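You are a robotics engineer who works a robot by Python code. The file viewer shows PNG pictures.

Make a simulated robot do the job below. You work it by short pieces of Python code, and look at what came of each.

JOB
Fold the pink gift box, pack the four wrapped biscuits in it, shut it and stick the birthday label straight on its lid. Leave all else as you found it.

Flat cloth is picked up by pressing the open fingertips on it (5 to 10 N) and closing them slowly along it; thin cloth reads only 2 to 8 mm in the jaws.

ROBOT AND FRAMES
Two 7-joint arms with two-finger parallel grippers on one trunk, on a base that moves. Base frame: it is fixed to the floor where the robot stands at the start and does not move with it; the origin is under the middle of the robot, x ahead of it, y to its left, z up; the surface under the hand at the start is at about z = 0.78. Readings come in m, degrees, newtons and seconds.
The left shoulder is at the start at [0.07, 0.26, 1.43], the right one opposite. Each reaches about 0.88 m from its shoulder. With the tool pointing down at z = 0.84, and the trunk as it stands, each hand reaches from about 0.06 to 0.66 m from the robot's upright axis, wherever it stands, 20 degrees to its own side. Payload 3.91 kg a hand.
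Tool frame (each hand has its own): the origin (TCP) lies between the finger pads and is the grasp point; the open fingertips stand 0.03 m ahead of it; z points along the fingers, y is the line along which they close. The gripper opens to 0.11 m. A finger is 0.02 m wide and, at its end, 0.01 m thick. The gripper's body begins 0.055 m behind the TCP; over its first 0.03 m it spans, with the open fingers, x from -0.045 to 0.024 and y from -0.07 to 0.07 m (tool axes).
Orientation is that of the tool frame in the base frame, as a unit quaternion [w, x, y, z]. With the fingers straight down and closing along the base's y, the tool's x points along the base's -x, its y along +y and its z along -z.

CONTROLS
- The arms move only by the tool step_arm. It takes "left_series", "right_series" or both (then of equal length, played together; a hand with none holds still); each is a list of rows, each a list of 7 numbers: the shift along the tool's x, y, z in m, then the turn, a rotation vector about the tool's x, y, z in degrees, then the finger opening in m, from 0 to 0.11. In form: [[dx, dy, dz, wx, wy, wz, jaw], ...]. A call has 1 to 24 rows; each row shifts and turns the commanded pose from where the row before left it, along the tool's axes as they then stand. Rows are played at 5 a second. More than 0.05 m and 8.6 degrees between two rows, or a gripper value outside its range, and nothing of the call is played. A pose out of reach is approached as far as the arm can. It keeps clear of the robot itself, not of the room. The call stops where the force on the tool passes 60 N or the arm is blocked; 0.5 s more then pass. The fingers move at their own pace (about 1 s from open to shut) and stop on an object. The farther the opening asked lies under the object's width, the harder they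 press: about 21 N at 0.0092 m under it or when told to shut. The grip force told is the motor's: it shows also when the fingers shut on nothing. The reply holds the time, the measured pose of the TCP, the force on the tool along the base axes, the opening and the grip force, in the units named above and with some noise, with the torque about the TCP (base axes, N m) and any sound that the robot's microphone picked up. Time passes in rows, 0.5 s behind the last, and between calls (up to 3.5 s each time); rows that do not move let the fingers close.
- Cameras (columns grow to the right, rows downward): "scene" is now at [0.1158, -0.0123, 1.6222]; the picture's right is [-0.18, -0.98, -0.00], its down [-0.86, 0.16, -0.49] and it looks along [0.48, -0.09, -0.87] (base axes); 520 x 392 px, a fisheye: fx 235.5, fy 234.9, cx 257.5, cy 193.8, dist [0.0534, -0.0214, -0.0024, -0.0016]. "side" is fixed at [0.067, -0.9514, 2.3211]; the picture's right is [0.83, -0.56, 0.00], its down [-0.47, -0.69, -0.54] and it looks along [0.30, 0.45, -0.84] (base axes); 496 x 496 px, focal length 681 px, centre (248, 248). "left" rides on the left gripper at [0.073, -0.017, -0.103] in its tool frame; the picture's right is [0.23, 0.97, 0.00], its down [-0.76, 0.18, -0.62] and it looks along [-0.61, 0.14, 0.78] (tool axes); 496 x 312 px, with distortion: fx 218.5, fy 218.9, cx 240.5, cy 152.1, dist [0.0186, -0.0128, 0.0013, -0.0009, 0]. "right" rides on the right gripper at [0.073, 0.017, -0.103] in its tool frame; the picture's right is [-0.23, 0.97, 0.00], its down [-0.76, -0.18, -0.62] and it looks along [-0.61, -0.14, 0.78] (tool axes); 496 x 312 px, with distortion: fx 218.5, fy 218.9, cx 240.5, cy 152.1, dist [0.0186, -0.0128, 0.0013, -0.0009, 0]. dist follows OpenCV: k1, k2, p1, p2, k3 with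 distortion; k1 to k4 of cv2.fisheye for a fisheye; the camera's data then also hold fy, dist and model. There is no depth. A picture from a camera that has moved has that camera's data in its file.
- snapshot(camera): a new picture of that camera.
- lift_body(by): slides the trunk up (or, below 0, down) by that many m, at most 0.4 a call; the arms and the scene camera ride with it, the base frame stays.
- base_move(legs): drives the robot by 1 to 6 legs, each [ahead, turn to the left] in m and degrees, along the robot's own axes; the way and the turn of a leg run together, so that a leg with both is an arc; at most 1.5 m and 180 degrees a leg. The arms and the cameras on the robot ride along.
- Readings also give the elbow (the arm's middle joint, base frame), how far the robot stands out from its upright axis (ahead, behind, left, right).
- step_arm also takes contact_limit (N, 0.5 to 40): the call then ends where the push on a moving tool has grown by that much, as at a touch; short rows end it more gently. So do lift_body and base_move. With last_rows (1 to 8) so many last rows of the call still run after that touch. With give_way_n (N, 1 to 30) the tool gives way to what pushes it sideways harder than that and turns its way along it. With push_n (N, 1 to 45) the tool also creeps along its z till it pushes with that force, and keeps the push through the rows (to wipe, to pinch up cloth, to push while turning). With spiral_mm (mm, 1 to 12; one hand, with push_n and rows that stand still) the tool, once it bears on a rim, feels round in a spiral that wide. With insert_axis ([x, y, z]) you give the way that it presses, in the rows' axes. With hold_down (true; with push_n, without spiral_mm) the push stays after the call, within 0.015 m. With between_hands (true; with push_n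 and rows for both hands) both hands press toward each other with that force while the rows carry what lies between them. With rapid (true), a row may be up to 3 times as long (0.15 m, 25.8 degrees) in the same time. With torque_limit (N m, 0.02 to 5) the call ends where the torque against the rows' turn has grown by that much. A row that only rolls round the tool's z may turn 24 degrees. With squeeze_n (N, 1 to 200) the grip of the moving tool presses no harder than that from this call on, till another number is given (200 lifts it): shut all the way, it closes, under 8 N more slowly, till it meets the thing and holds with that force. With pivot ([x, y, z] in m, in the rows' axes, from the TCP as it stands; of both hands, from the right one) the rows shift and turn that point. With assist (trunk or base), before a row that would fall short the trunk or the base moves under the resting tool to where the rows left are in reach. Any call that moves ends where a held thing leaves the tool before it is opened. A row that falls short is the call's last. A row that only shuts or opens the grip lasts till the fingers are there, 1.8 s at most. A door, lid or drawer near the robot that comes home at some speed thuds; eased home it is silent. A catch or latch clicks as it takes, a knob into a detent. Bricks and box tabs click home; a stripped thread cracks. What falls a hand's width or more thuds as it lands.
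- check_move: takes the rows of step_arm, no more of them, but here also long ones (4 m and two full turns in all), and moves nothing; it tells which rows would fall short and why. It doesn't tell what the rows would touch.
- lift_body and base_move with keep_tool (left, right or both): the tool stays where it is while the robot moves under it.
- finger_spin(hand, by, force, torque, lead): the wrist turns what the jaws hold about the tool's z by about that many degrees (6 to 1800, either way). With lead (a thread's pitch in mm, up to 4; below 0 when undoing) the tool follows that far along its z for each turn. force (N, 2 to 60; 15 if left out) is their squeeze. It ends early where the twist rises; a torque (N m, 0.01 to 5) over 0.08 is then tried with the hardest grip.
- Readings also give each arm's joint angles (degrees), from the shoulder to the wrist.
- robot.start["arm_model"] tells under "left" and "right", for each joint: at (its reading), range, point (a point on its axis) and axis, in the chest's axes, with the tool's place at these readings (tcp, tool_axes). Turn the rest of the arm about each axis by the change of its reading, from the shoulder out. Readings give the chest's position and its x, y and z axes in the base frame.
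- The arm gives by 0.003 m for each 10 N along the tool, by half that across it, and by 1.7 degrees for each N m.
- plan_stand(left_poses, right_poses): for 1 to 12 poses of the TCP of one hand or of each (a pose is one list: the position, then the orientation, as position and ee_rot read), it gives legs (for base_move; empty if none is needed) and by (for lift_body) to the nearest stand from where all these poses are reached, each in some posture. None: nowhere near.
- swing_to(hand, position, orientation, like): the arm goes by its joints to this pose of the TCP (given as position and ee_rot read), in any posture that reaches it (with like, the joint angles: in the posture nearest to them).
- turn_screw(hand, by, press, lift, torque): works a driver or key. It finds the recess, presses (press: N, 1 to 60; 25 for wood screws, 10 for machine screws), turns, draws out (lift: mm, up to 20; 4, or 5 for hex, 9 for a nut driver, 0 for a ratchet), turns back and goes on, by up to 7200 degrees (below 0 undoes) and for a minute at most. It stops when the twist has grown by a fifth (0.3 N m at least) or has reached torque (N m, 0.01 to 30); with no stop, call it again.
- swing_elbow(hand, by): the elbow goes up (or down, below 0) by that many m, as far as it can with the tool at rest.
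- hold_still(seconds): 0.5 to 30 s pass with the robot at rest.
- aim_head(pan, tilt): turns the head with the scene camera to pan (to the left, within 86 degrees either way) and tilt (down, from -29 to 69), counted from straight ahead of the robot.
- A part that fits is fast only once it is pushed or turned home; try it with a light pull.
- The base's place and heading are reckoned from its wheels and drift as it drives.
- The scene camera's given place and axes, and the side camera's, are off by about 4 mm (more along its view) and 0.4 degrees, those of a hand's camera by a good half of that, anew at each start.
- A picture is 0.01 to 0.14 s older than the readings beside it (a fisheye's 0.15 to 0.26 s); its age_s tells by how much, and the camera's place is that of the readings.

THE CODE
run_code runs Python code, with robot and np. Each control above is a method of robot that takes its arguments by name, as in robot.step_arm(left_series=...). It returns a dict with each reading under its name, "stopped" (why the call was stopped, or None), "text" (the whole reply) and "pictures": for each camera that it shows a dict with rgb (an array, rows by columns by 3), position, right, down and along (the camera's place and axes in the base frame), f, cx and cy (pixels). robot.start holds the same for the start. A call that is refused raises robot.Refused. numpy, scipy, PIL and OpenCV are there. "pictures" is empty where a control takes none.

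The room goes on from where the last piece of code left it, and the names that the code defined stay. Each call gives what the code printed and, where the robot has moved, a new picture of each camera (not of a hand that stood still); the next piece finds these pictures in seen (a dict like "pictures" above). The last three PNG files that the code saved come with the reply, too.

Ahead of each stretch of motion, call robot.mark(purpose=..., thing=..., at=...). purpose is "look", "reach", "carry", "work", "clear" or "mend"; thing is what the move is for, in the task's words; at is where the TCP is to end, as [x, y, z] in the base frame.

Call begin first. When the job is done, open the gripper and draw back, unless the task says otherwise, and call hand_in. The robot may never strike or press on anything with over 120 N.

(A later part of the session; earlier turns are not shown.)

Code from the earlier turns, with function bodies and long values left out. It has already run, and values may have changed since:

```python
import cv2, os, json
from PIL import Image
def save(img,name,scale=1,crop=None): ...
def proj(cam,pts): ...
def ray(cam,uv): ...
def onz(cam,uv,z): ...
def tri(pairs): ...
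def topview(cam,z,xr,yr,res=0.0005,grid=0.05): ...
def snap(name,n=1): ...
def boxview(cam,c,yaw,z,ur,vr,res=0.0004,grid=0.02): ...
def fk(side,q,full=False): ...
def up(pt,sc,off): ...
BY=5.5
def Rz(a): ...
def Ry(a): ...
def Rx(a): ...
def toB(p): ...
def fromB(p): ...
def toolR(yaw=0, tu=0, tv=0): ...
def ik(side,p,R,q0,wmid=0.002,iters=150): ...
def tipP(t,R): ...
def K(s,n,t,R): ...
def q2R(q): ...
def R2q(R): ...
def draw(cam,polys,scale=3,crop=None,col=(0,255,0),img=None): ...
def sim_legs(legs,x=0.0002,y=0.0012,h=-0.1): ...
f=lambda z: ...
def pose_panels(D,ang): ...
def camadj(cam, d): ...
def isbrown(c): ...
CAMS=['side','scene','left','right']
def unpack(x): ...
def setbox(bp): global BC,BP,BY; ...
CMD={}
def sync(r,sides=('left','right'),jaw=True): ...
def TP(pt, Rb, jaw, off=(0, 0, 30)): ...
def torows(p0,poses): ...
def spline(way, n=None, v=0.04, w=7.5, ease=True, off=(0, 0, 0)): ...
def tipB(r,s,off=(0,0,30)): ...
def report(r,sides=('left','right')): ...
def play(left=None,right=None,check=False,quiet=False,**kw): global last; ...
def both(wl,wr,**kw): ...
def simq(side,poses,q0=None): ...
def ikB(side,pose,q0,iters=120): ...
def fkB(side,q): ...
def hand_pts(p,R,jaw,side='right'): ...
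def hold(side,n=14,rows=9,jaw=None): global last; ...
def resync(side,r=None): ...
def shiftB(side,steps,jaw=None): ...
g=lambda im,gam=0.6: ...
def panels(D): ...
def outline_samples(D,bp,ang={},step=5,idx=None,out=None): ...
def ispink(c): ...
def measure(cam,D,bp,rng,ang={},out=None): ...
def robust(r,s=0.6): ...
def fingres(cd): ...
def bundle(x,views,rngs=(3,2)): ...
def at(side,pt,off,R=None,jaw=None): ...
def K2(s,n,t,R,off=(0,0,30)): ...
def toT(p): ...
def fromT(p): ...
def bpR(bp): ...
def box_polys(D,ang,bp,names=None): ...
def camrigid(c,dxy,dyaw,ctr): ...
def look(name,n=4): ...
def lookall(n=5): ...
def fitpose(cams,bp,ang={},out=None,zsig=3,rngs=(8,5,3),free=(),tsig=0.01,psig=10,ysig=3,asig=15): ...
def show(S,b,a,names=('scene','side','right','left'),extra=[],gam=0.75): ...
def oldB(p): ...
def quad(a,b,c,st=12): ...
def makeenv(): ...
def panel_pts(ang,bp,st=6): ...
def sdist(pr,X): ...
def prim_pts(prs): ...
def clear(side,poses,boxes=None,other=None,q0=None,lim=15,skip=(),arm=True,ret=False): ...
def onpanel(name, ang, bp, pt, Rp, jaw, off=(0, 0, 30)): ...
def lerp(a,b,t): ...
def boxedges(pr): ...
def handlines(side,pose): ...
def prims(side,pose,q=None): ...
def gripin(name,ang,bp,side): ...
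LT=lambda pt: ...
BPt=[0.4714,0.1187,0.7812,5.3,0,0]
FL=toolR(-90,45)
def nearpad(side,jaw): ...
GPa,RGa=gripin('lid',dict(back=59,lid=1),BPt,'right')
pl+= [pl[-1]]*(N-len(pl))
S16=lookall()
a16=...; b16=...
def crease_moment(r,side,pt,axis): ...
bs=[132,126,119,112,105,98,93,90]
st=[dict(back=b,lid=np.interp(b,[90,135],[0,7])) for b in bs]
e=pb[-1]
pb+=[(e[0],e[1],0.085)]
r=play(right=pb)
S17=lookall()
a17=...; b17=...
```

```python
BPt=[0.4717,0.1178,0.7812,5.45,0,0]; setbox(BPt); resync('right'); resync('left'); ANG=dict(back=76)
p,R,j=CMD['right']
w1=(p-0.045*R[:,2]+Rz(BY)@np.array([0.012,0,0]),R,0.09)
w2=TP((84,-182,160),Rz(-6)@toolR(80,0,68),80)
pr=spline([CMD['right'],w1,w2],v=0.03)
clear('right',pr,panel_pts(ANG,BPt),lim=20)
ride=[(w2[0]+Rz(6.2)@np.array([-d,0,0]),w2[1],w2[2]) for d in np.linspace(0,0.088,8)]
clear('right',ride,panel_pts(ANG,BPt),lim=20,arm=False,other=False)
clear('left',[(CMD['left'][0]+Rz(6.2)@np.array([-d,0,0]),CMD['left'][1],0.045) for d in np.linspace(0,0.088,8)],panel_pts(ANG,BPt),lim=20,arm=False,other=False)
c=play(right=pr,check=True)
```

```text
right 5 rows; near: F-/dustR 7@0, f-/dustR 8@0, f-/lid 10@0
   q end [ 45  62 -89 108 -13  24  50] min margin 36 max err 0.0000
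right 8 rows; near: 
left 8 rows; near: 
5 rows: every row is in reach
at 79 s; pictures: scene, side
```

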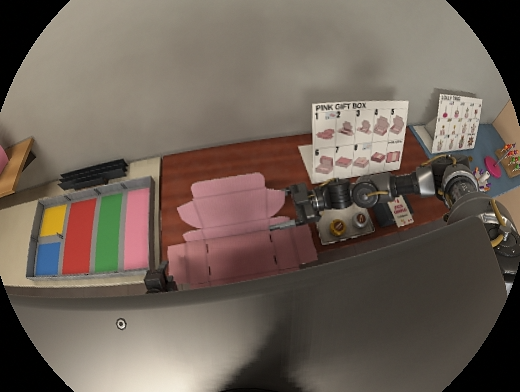

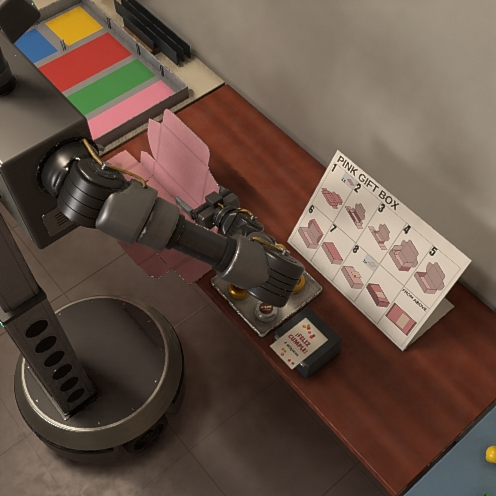

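```python
def shifted(poses,d,dz=0): return [(p+Rz(6.2)@np.array([d,0,0])-[0,0,dz],R,j) for p,R,j in poses]
def sidepose(side,psi,f1,f2,jaw,Rg,gpt,bp=None):
    n='L' if side=='left' else 'R'
    return onpanel('in'+n,{'out'+n:psi,'strip'+n:f1,'in'+n:f2},bp or BPt,gpt,Rg,jaw)
NPL=nearpad('left',45)
fw=[TP((-122,190,10),FL,45,NPL),TP((-122,40,-16),FL,45,NPL),TP((-100,40,30),FL,45,NPL),TP((-38,40,34),FL,45,NPL),TP((-100,150,20),toolR(-90,30),45,NPL)]
for d in (0.085,0.11,0.135):
    print('d',d)
    for nm,Rg in (('cam out',toolR(-90,90)),('cam in',toolR(90,90))):
        sb=[sidepose('left',*a,0,Rg,(-50,226,0)) for a in [(0,0,0),(0,25,25),(0,50,50),(0,75,75),(30,55,55),(62,45,45)]]
        pre=[TP((-100,200,20),toolR(-90,60),45)] if nm=='cam out' else [TP((-100,200,20),toolR(-30,60),45),TP((-100,210,10),toolR(30,70),45)]
        r=robot.check_move(left_series=torows(CMD['left'],shifted(fw+pre+sb,d))); print('  ',nm,r['text'])
```

```text
d 0.085
   cam out left hand would fall short: row 10, 11, 12 (row 10: joint 5, 7 at its end (1 is at the shoulder); short by 0.028 m and 39.0 degrees; another posture of the arm reaches the last pose; with assist the robot looks for a place from which the rows are in reach)
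   cam in every row is in reach
d 0.11
   cam out left hand would fall short: row 10, 11, 12 (row 10: joint 5, 7 at its end (1 is at the shoulder); short by 0.027 m and 37.0 degrees; another posture of the arm reaches the last pose; with assist the robot looks for a place from which the rows are in reach)
   cam in every row is in reach
d 0.135
   cam out left hand would fall short: row 10, 11, 12 (row 10: joint 5, 7 at its end (1 is at the shoulder); short by 0.025 m and 36.0 degrees; another posture of the arm reaches the last pose; with assist the robot looks for a place from which the rows are in reach)
   cam in every row is in reach
at 79 s; pictures: scene, side
```

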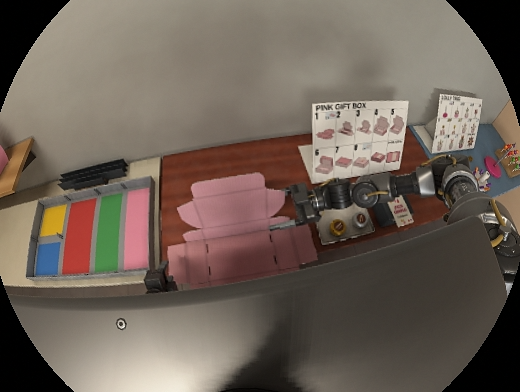

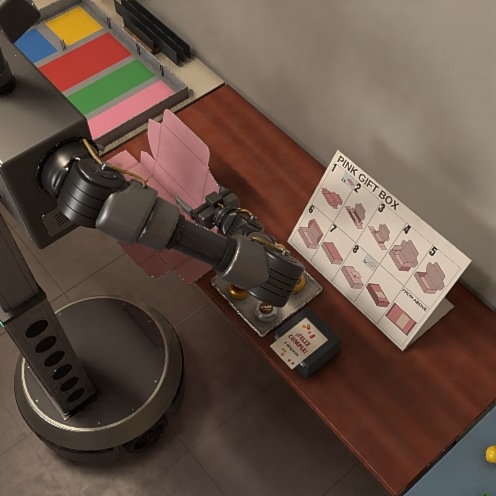

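```python
robot.mark(purpose='clear',thing='lid of the pink gift box',at=[float(x) for x in pr[-1][0]])
r=play(right=pr)
if not r['stopped']:
    robot.mark(purpose='reach',thing='front wall of the pink gift box',at=[float(x) for x in CMD['left'][0]+Rz(6.2)@np.array([-0.093,0,0])])
    r=robot.base_move(legs=[[-0.093,0]]); last=r; sync(r); report(r); print(r['robot x, y, heading'])
S18=lookall()
fr=['back','lid','tuck','dustR','dustL','earbR','earbL']
for k in CAMS: b,a=fitpose([S18[k]],BPt,dict(back=75),free=['back'],zsig=0.7,rngs=(12,6,3),asig=6,psig=5,ysig=1)
b18,a18=fitpose([S18['scene'],S18['left'],S18['right']],BPt,dict(back=75),free=fr,zsig=1,rngs=(12,6,3),asig=4,psig=5,ysig=1)
show(S18,b18,a18,('right','left','scene','side'))
```

```text
t 80.8 stopped: None
  left tip [-31.1 223.6  62.4] err [-0.5 -0.3 -1.3] [0.6 0.6 0. ] F [ 0.6 -0.2 -1. ] T [-0.   -0.03  0.  ] gap 0.0441 0.0 q [-23  30 -57 131  67 -43 -98]
  right tip [  83.4 -181.5  161.5] err [-0.7  0.5  1.5] [ 0.1 -0.3 -0.1] F [0.2 0.6 0. ] T [-0.01  0.01 -0.01] gap 0.0799 0.1 q [  57   62 -107  108   -2   24   53]
  > right joints allow a turn about the tool's z of: [120.0, -230.0]
t 82.3 stopped: None
  left tip [-124.1  224.3   63.2] err [0. 0. 0.] [0. 0. 0.] F [-0.4 -0.6  0. ] T [ 0.02 -0.03 -0.03] gap 0.0441 0.1 q [-23  30 -57 131  67 -43 -98]
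  right tip [  -9.9 -182.5  161.8] err [0. 0. 0.] [0. 0. 0.] F [-0.5 -0.4  1.2] T [ 0.02 -0.01 -0.03] gap 0.0799 0.1 q [  57   62 -107  108   -2   24   53]
[0.0602, 0.0711, 6.2]
fit [ 4.7260e-01  1.1770e-01  7.8110e-01  5.5339e+00  0.0000e+00 -1.1000e-03] {'back': 73.2} [104] rms 0.17 sd [0.5 0.7 0.7 0.1 0.  0.  0.2]
fit [ 4.7000e-01  1.1710e-01  7.8150e-01  5.3992e+00  2.0000e-04 -1.0000e-04] {'back': 73.2} [161] rms 0.22 sd [0.5 0.3 0.6 0.1 0.  0.  0.2]
fit [4.7500e-01 1.1750e-01 7.8130e-01 5.6815e+00 5.0000e-04 5.0000e-04] {'back': 71.7} [51] rms 0.31 sd [1.1 0.2 0.4 0.2 0.  0.  2.7]
fit [4.7300e-01 1.1940e-01 7.8130e-01 5.6089e+00 0.0000e+00 3.0000e-04] {'back': 74.0} [34] rms 0.19 sd [0.8 1.7 0.6 0.2 0.  0.  0.3]
fit [ 4.7090e-01  1.1750e-01  7.8260e-01  5.2332e+00 -8.0000e-04  3.0000e-04] {'back': 74.0, 'lid': -0.7, 'tuck': 1.0, 'dustR': 3.1, 'dustL': 0.5, 'earbR': -2.0, 'earbL': -0.5} [162, 52, 35] rms 0.33 sd [0.5 0.2 0.3 0.1 0.  0.  0.9 1.3 1.5 2.  1.7 0.9 0.8]
at 82 s; pictures: scene, right, left, side, o_right.png, o_left.png, o_fix.png
```

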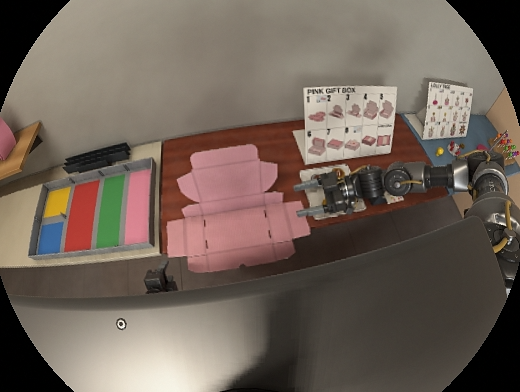

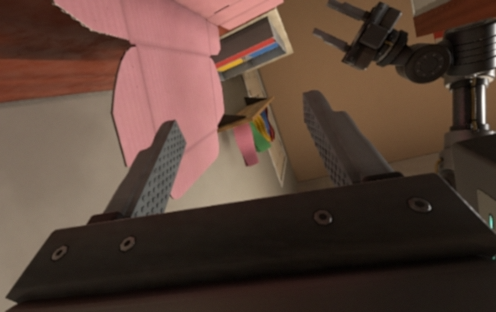

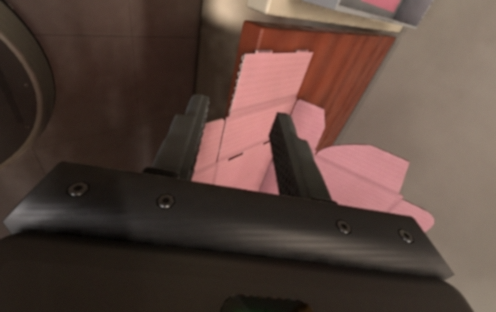

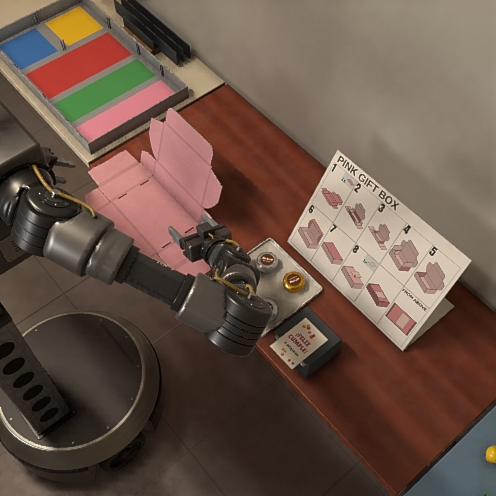

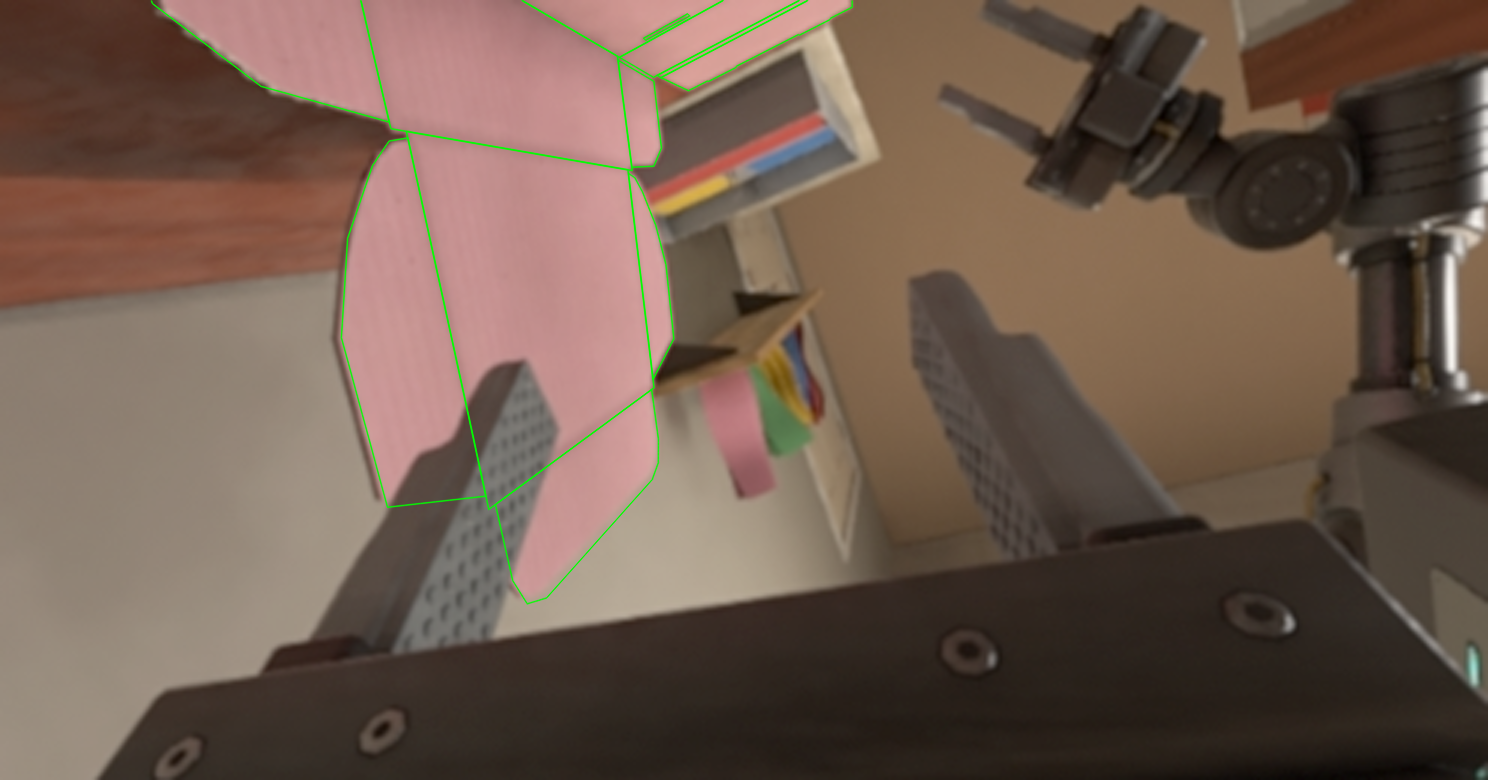

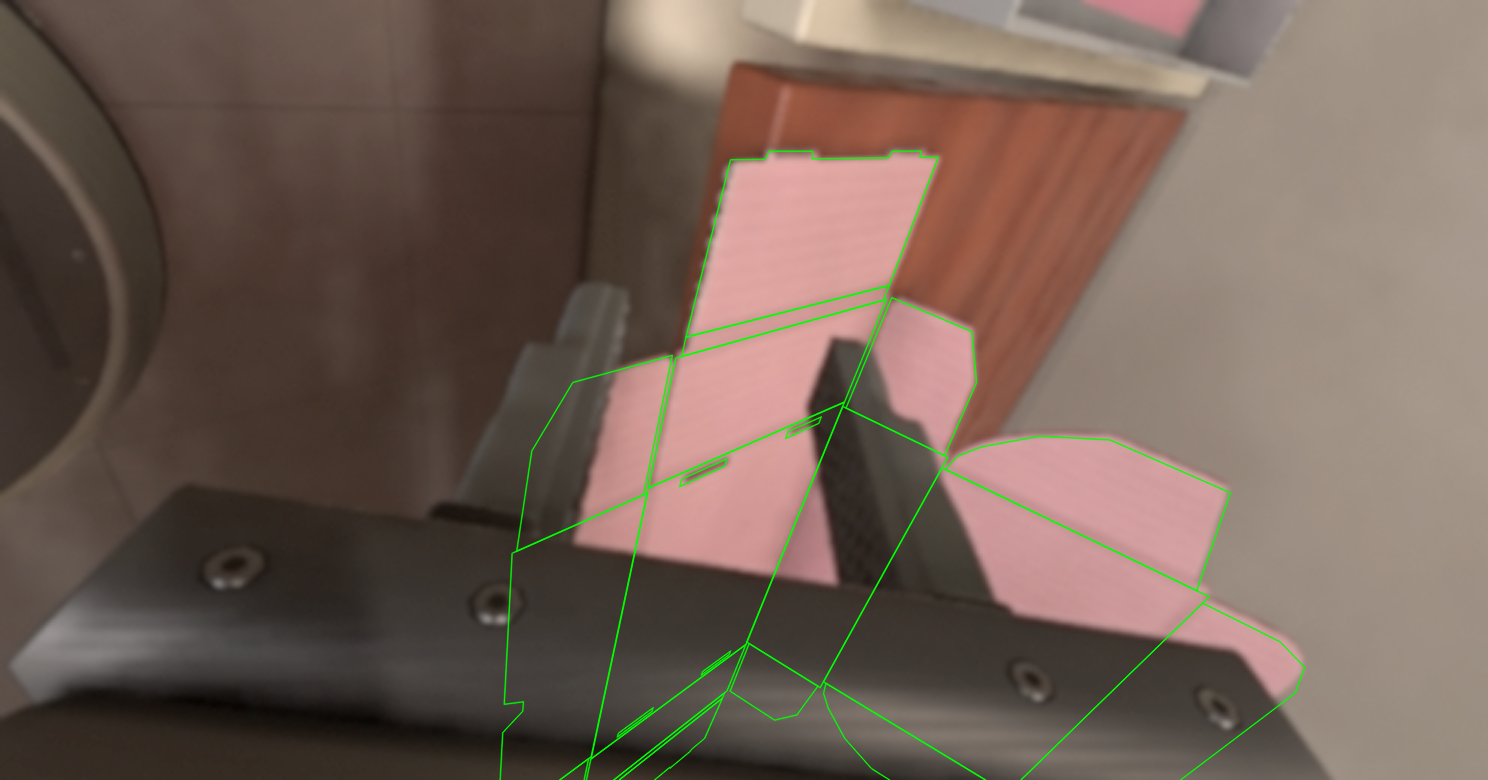

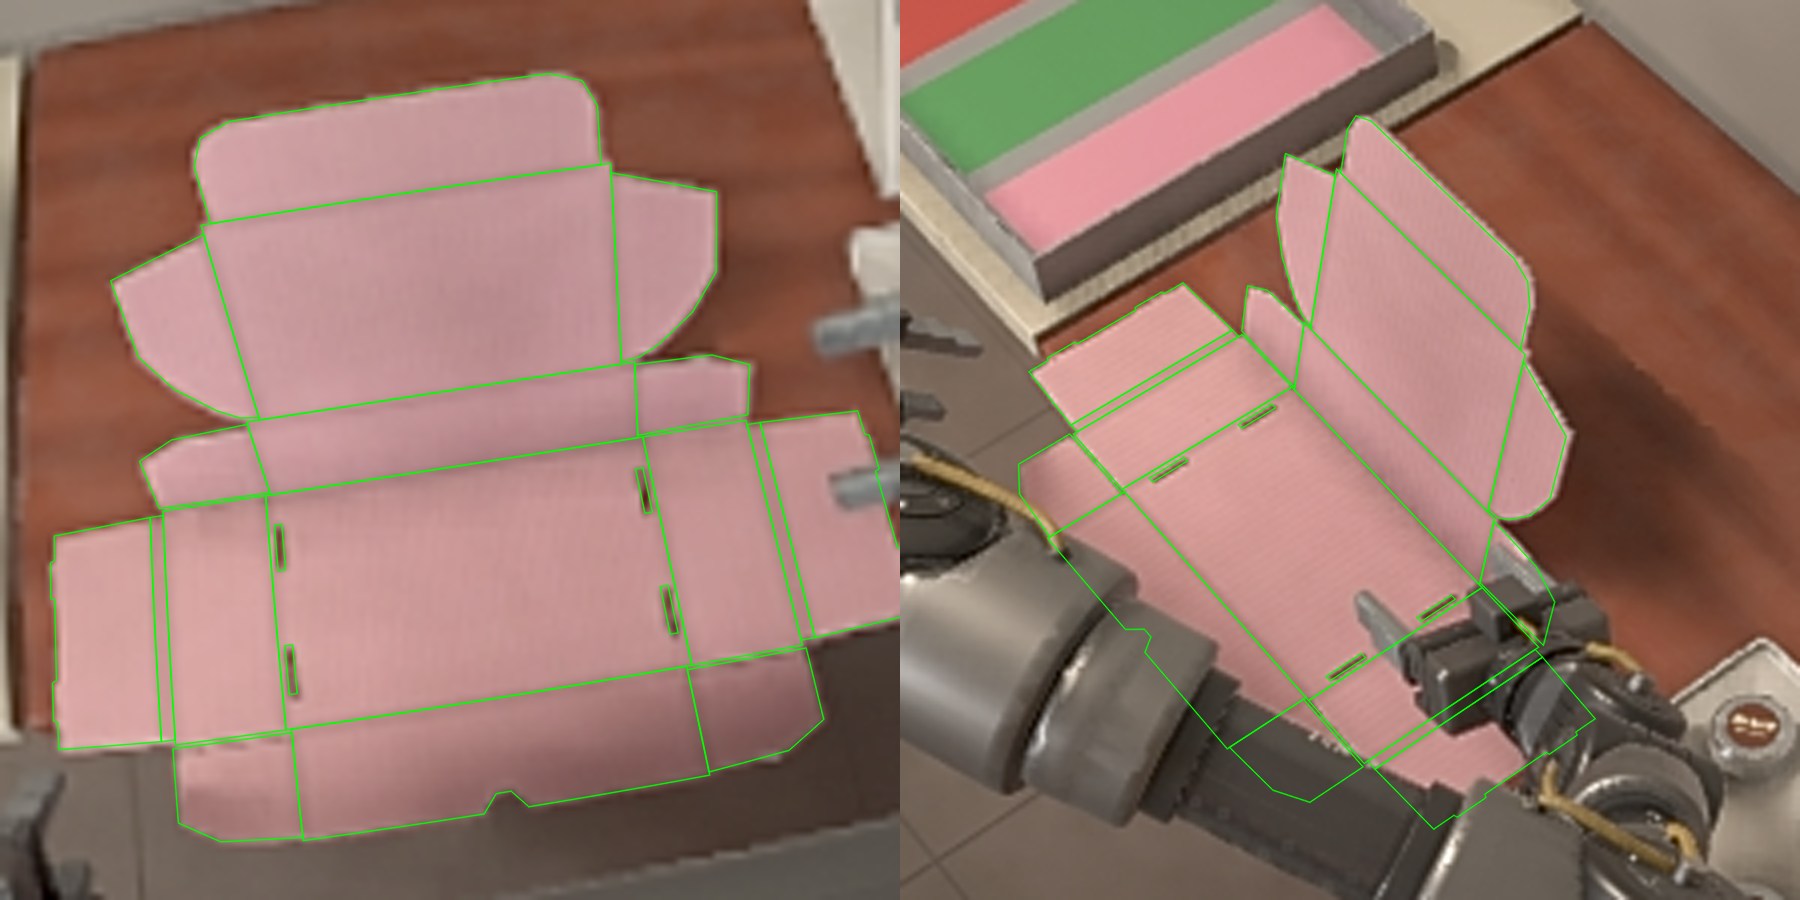

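```python
BPt=[0.4718,0.1178,0.7815,5.5,0,0]; setbox(BPt); ANG=dict(back=73); sync(last)
CMD['left']=(CMD['left'][0],CMD['left'][1],0.045);CMD['right']=(CMD['right'][0],CMD['right'][1],0.08)
HRR=toolR(0,12,20); JF=55; NPL=nearpad('left',JF)
wr=[TP((-2,-115,105),Rz(-3)@toolR(42,6,45),30),TP((14,-47,19),HRR,0)]
wl=[TP((-150,130,8),FL,JF,NPL),TP((-142,48,-17),FL,JF,NPL)]
pl,pr=both(wl,wr)
PP=panel_pts(ANG,BPt)
ql=clear('left',pl,PP,other=pr,lim=20); clear('right',pr,PP,other=pl,lim=20)
def fwtip(th,s=14):
    t=np.radians(th)
    if th<=45: return np.array([-72-63*np.cos(t)-1.5*np.sin(t)+s*.707,1.5+63*np.sin(t)-1.5*np.cos(t)-s*.707])
    r=63-s; return np.array([-72-r*np.cos(t)-1.5*np.sin(t),1.5+r*np.sin(t)-1.5*np.cos(t)])
ths=[-3,5,15,27,39,52,66,80,94,108,121,133,143,149,151]
sw=[TP((fwtip(t)[0],42,fwtip(t)[1]),FL,JF,NPL) for t in ths]
hp=TP((14,-47,8),HRR,0)
clear('left',sw,lambda i:panel_pts(dict(ANG,front=max(0,ths[i])),BPt),other=[hp],q0=ql[-1][0],lim=15)
clear('right',[hp]*len(ths),lambda i:panel_pts(dict(ANG,front=max(0,ths[i])+4),BPt),other=False,arm=False,lim=20,skip=('base','table'))
c=play(pl+sw,pr,check=True)
```

```text
left 13 rows; near: f-/front 15@8, f-/earfL 17@8
   q end [ -25    0  -55  105   60  -28 -104] min margin 14 max err 0.0000
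right 13 rows; near: f-/base 14@12, f-/table 14@12, f+/base 17@12, f+/table 18@12
   q end [ 38  23 -72  99 -57 -46 137] min margin 27 max err 0.0000
left 15 rows; near: f-/front -1@14, F-/front 6@0
   q end [ -11   -5  -51  105   64  -42 -114] min margin 14 max err 0.0000
right 15 rows; near: F-/front 11@14, F+/front 12@14, f-/front 13@14, f+/front 14@14, body/earfR 16@10, body/front 17@10
28 rows: every row is in reach
at 82 s; pictures: scene, side
```

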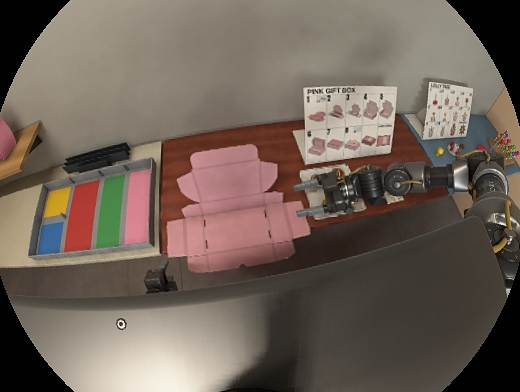

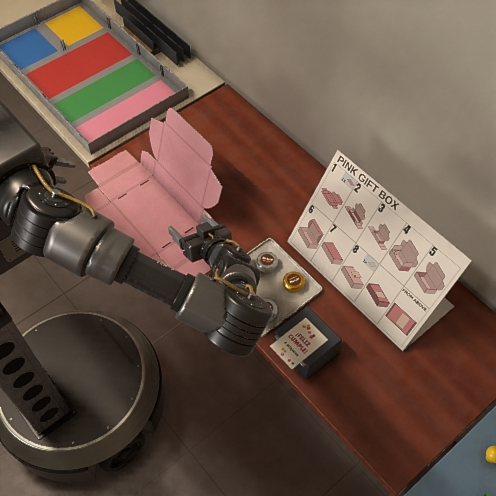

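```python
robot.mark(purpose='reach',thing='front wall of the pink gift box',at=[float(x) for x in pl[-1][0]])
r=play(pl,pr)
if not r['stopped']:
    robot.mark(purpose='work',thing='pink gift box',at=[float(x) for x in hp[0]])
    r=hold('right',22,rows=8)
S19=lookall()
for k in ('left','right'): fitpose([S19[k]],BPt,ANG,zsig=1,rngs=(8,5,3),psig=5,ysig=1)
show(S19,BPt,ANG,('right','left'))
```

```text
t 85.3 stopped: None
  left tip [-121.6   49.7    3.7] err [1.  1.6 1.2] [ 0.2  0.  -0.1] F [0.1 0.2 0.9] T [ 0.01 -0.01  0.05] gap 0.0539 0.0 q [ -20    3  -63  104   68  -31 -102]
  right tip [ 14.7 -47.4  18.5] err [ 0.8 -0.4 -0.5] [ 0.2  0.2 -0.3] F [ 0.1 -0.1  0.2] T [-0.01 -0.01  0.  ] gap 0.0001 16.2 q [  58   23 -104  102  -41  -38  152]
  > left joints allow a turn about the tool's z of: [70.0, -140.0]
  > right joints allow a turn about the tool's z of: [80.0, -340.0]
t 87.0 stopped: None
  left tip [-123.1   48.6    2.7] err [-0.5  0.6  0.2] [ 0.3 -0.1 -0.2] F [-0.1 -0.9 -0.2] T [ 0.01 -0.01 -0.01] gap 0.0539 0.0 q [ -20    3  -63  104   68  -31 -102]
  right tip [ 15.3 -47.2   4.9] err [  1.3  -0.4 -14.2] [ 0.6 -0.  -0.3] F [-0.8 -4.  22.9] T [-0.04  0.1   0.03] gap 0.0001 16.3 q [  56   23 -104   99  -38  -37  149]
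  > right joints allow a turn about the tool's z of: [110.0, -340.0]
fit [ 4.7600e-01  1.1870e-01  7.8140e-01  5.6898e+00 -0.0000e+00  6.0000e-04] {} [27] rms 0.46 sd [1.9 0.2 0.7 0.2 0.  0. ]
fit [ 4.7350e-01  1.1950e-01  7.8060e-01  5.5521e+00  1.0000e-04 -1.0000e-04] {} [41] rms 0.19 sd [0.2 0.1 0.1 0.1 0.  0. ]
at 87 s; pictures: scene, right, left, side, o_right.png, o_left.png
```

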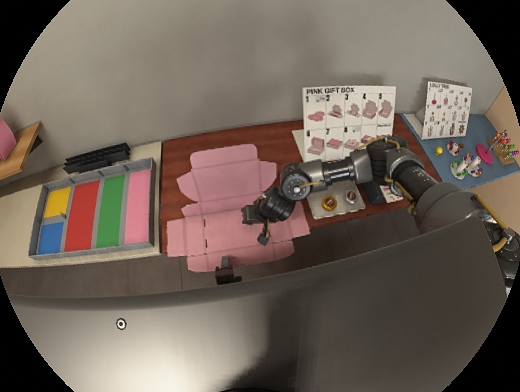

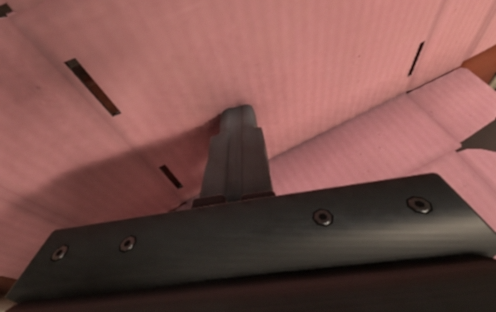

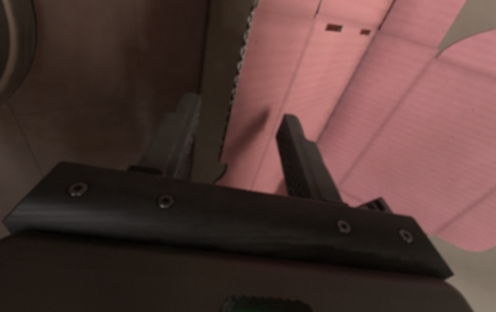

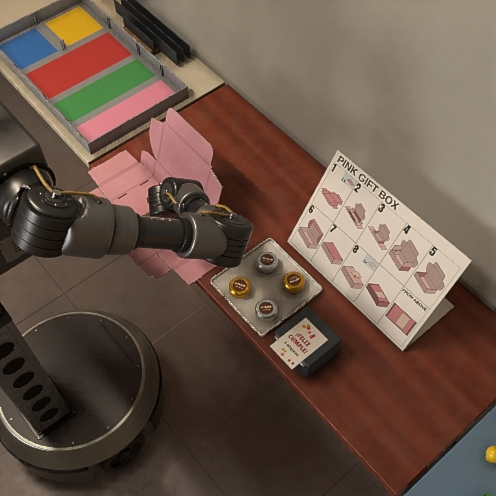

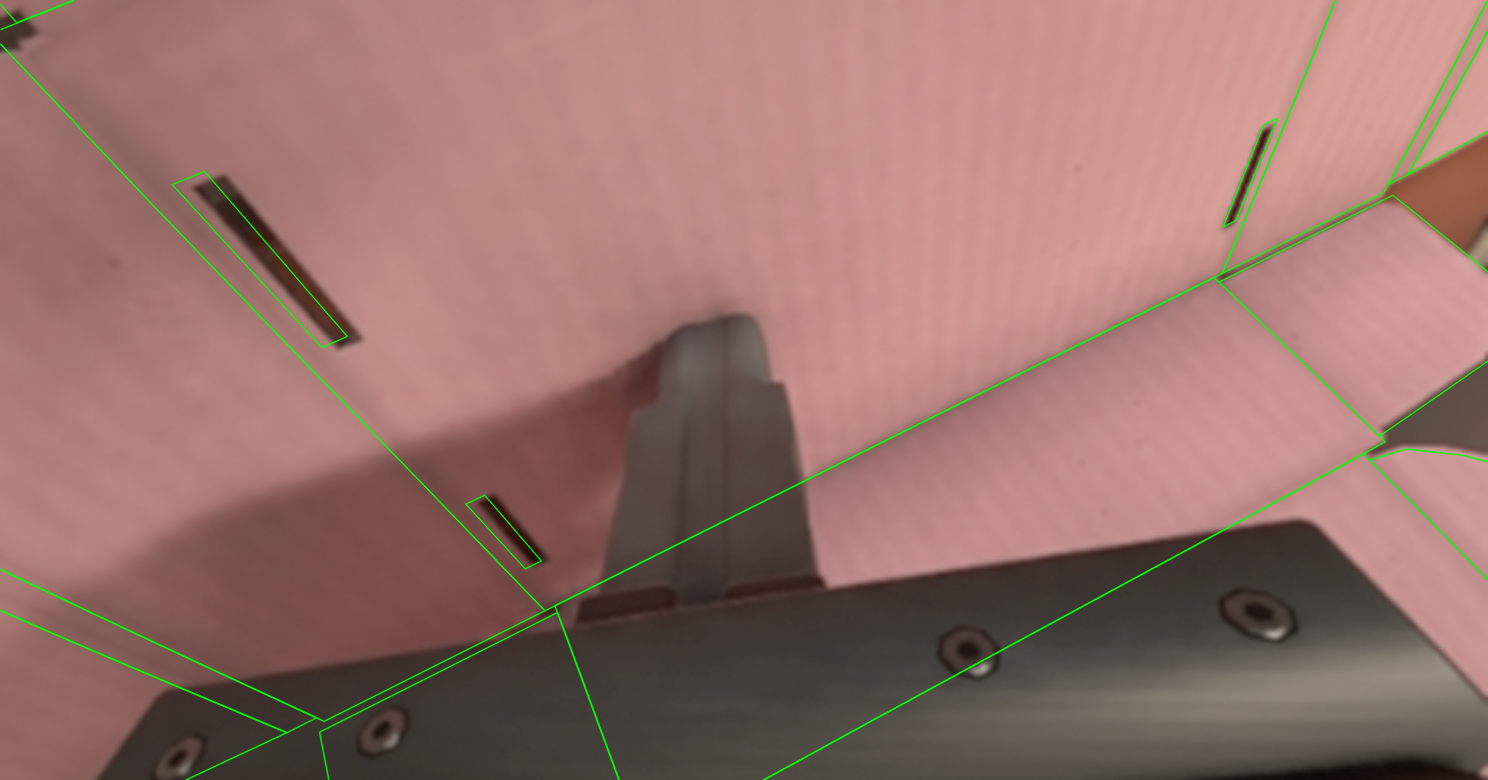

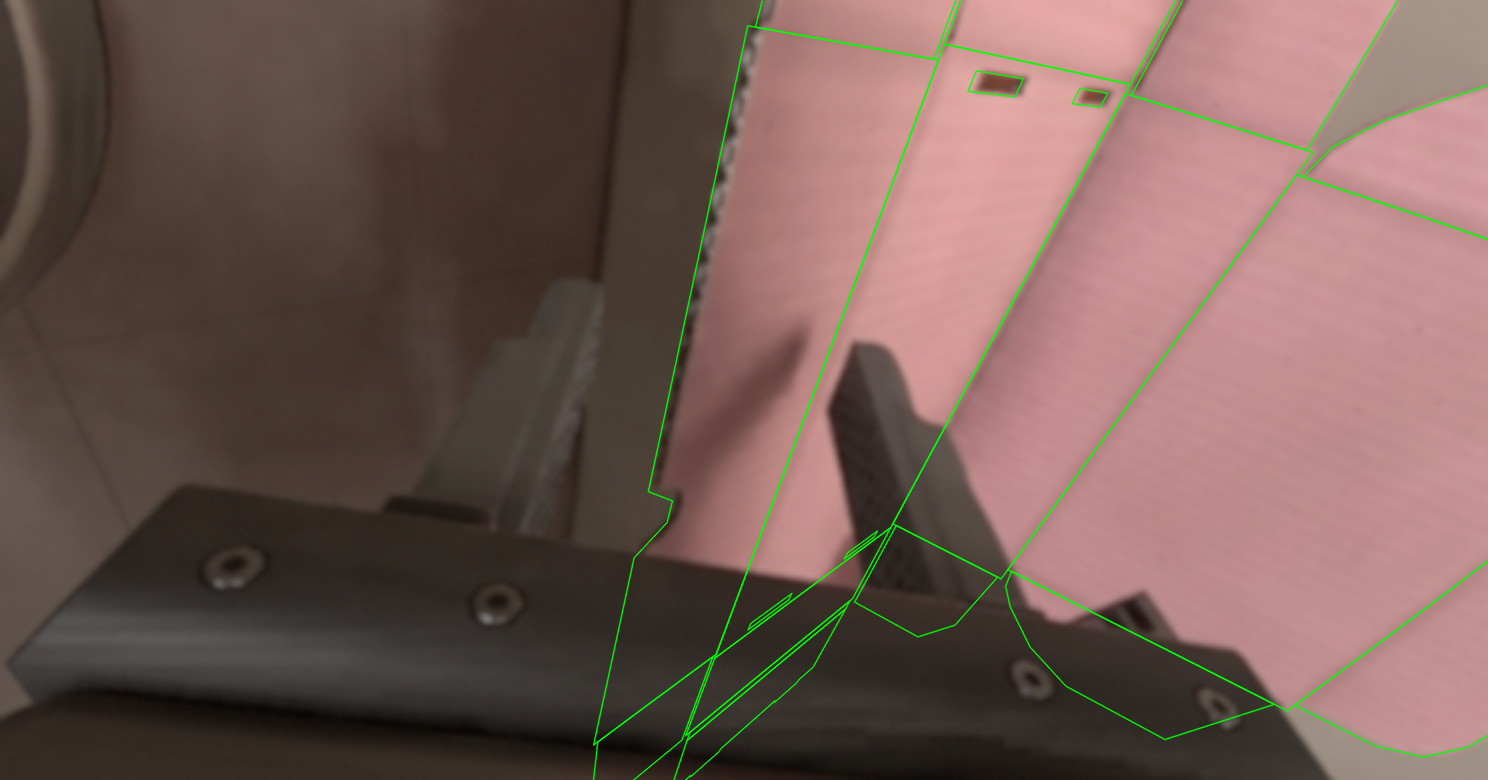

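```python
BPt=[0.4738,0.1192,0.7815,5.6,0,0]; setbox(BPt); resync('left')
sw=[TP((-130,45,-15),FL,JF,NPL)]+[TP((fwtip(t)[0],42,fwtip(t)[1]),FL,JF,NPL) for t in ths]
robot.mark(purpose='work',thing='front wall of the pink gift box',at=[float(x) for x in sw[-1][0]])
r=play(left=sw+[sw[-1]]*4); print(r.get('left_mean force'))
S20=lookall(); show(S20,BPt,dict(ANG,front=154),('right','left','scene','side'))
```

```text
t 91.1 stopped: None
  left tip [-12.2  40.   49.9] err [-1.6 -2.   4.1] [ 0.2  0.5 -0.3] F [-7.3  2.  12.3] T [0.11 0.4  0.  ] gap 0.053 0.0 q [ -11   -6  -50  106   65  -43 -116]
  right tip [ 13.4 -47.5   6. ] err [0.2 0.9 1. ] [-0.  -0.2 -0.2] F [ 0.5 -1.8 22.6] T [ 0.09  0.03 -0.01] gap 0.0001 16.4 q [  56   23 -104   99  -38  -37  148]
  > left joints allow a turn about the tool's z of: [70.0, -20.0]
[-8.02, 1.25, 14.42]
at 92 s; pictures: scene, left, side, o_right.png, o_left.png, o_fix.png
```

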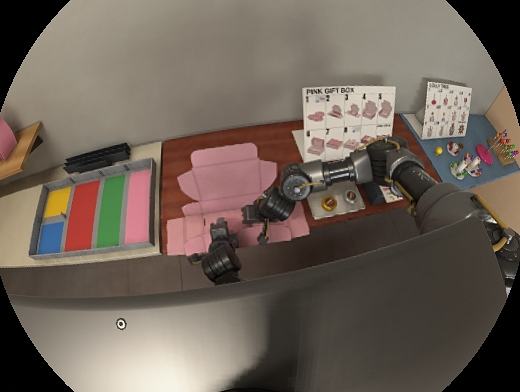

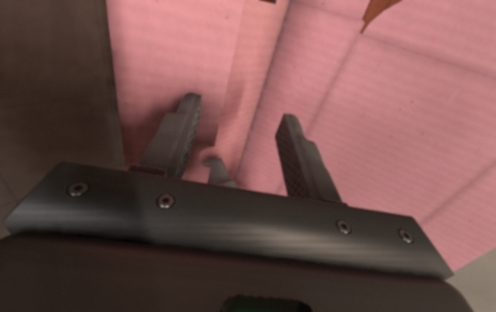

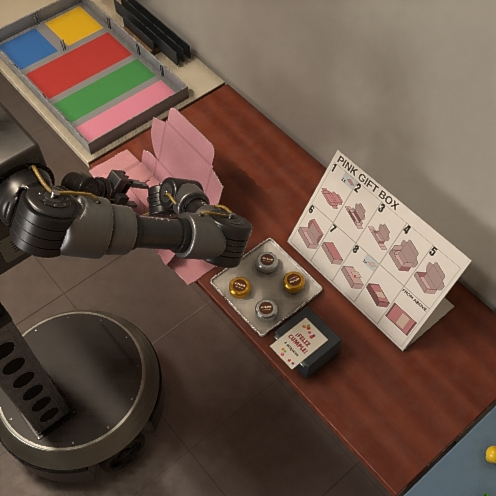

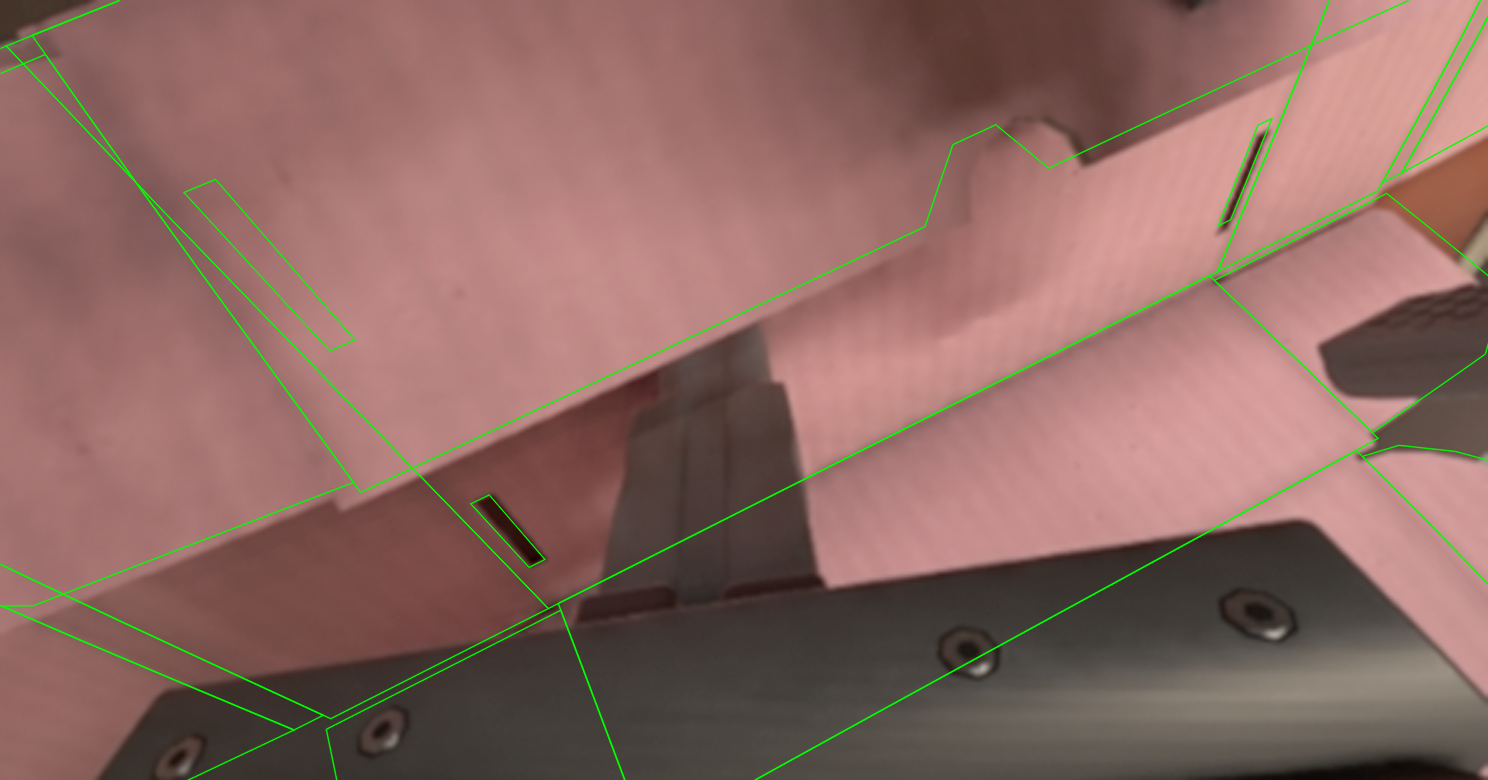

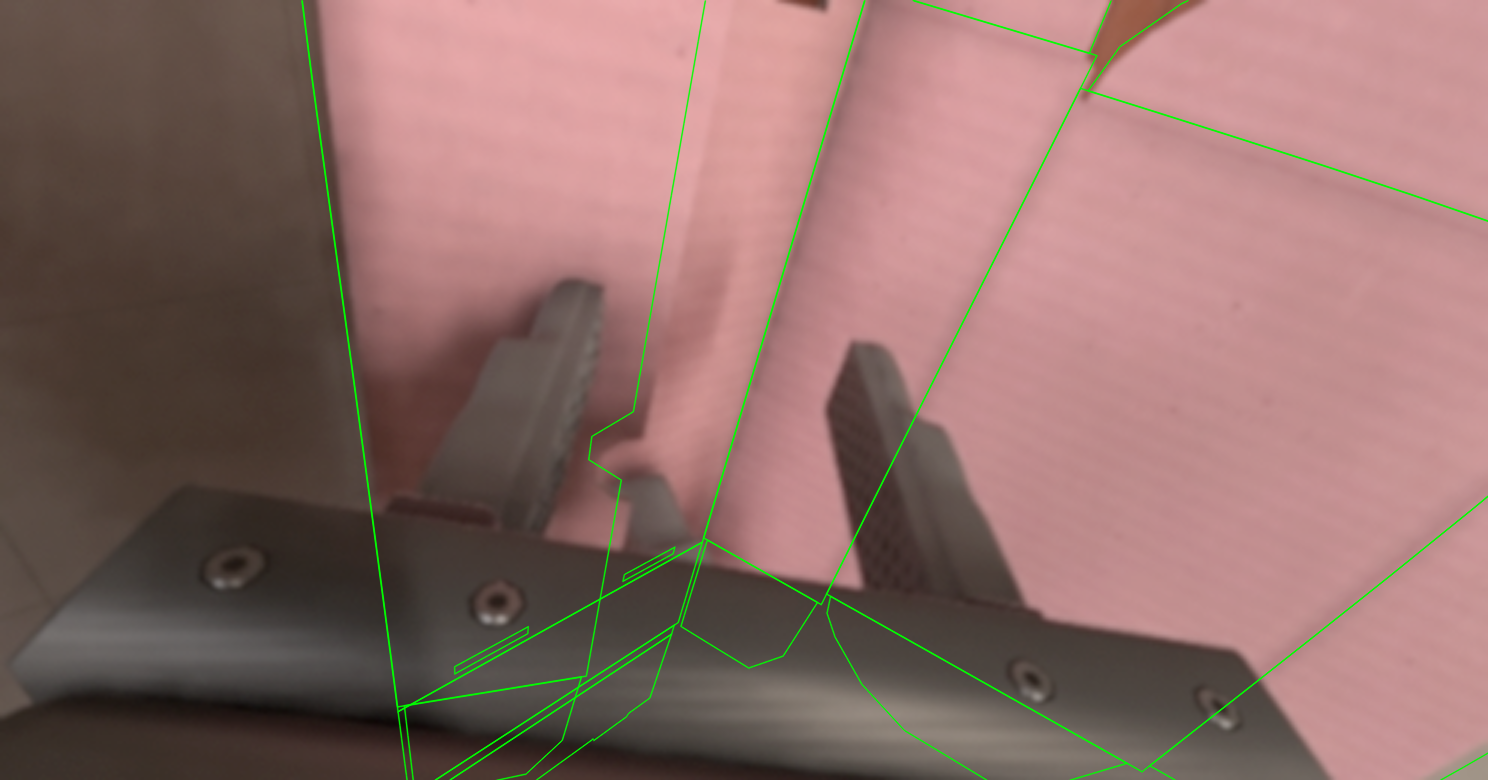

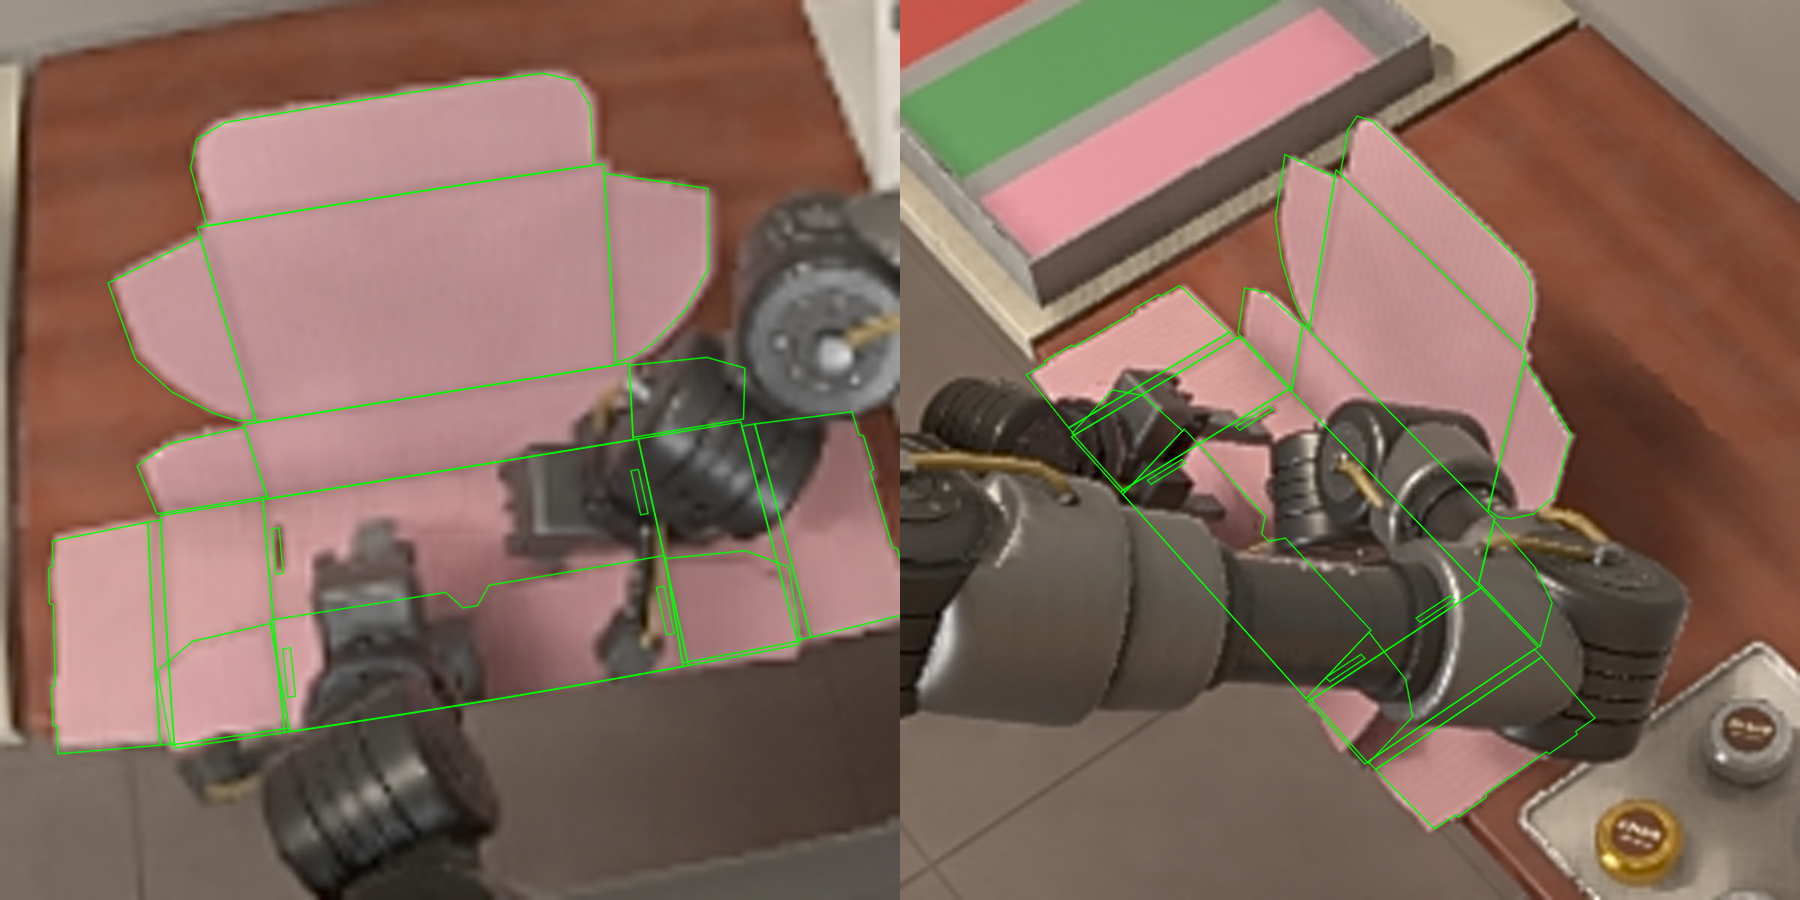

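```python
a=cv2.resize(g(S20['side']['rgb'])[215:305,150:240],None,fx=10,fy=10,interpolation=cv2.INTER_CUBIC)
b=cv2.resize(g(S20['scene']['rgb'])[195:285,235:325],None,fx=10,fy=10,interpolation=cv2.INTER_CUBIC)
Image.fromarray(np.concatenate([a,b],1)).save('a.png')
save(g(S20['right']['rgb']),'b.png',3)
print(crease_moment(r,'left',(-72,0,1.5),(0,1,0)))
```

```text
(np.float64(-0.7061456737722129), array([-7.86,  2.03, 14.42]), array([0.11, 0.4 , 0.  ]))
at 92 s; pictures: a.png, b.png
```

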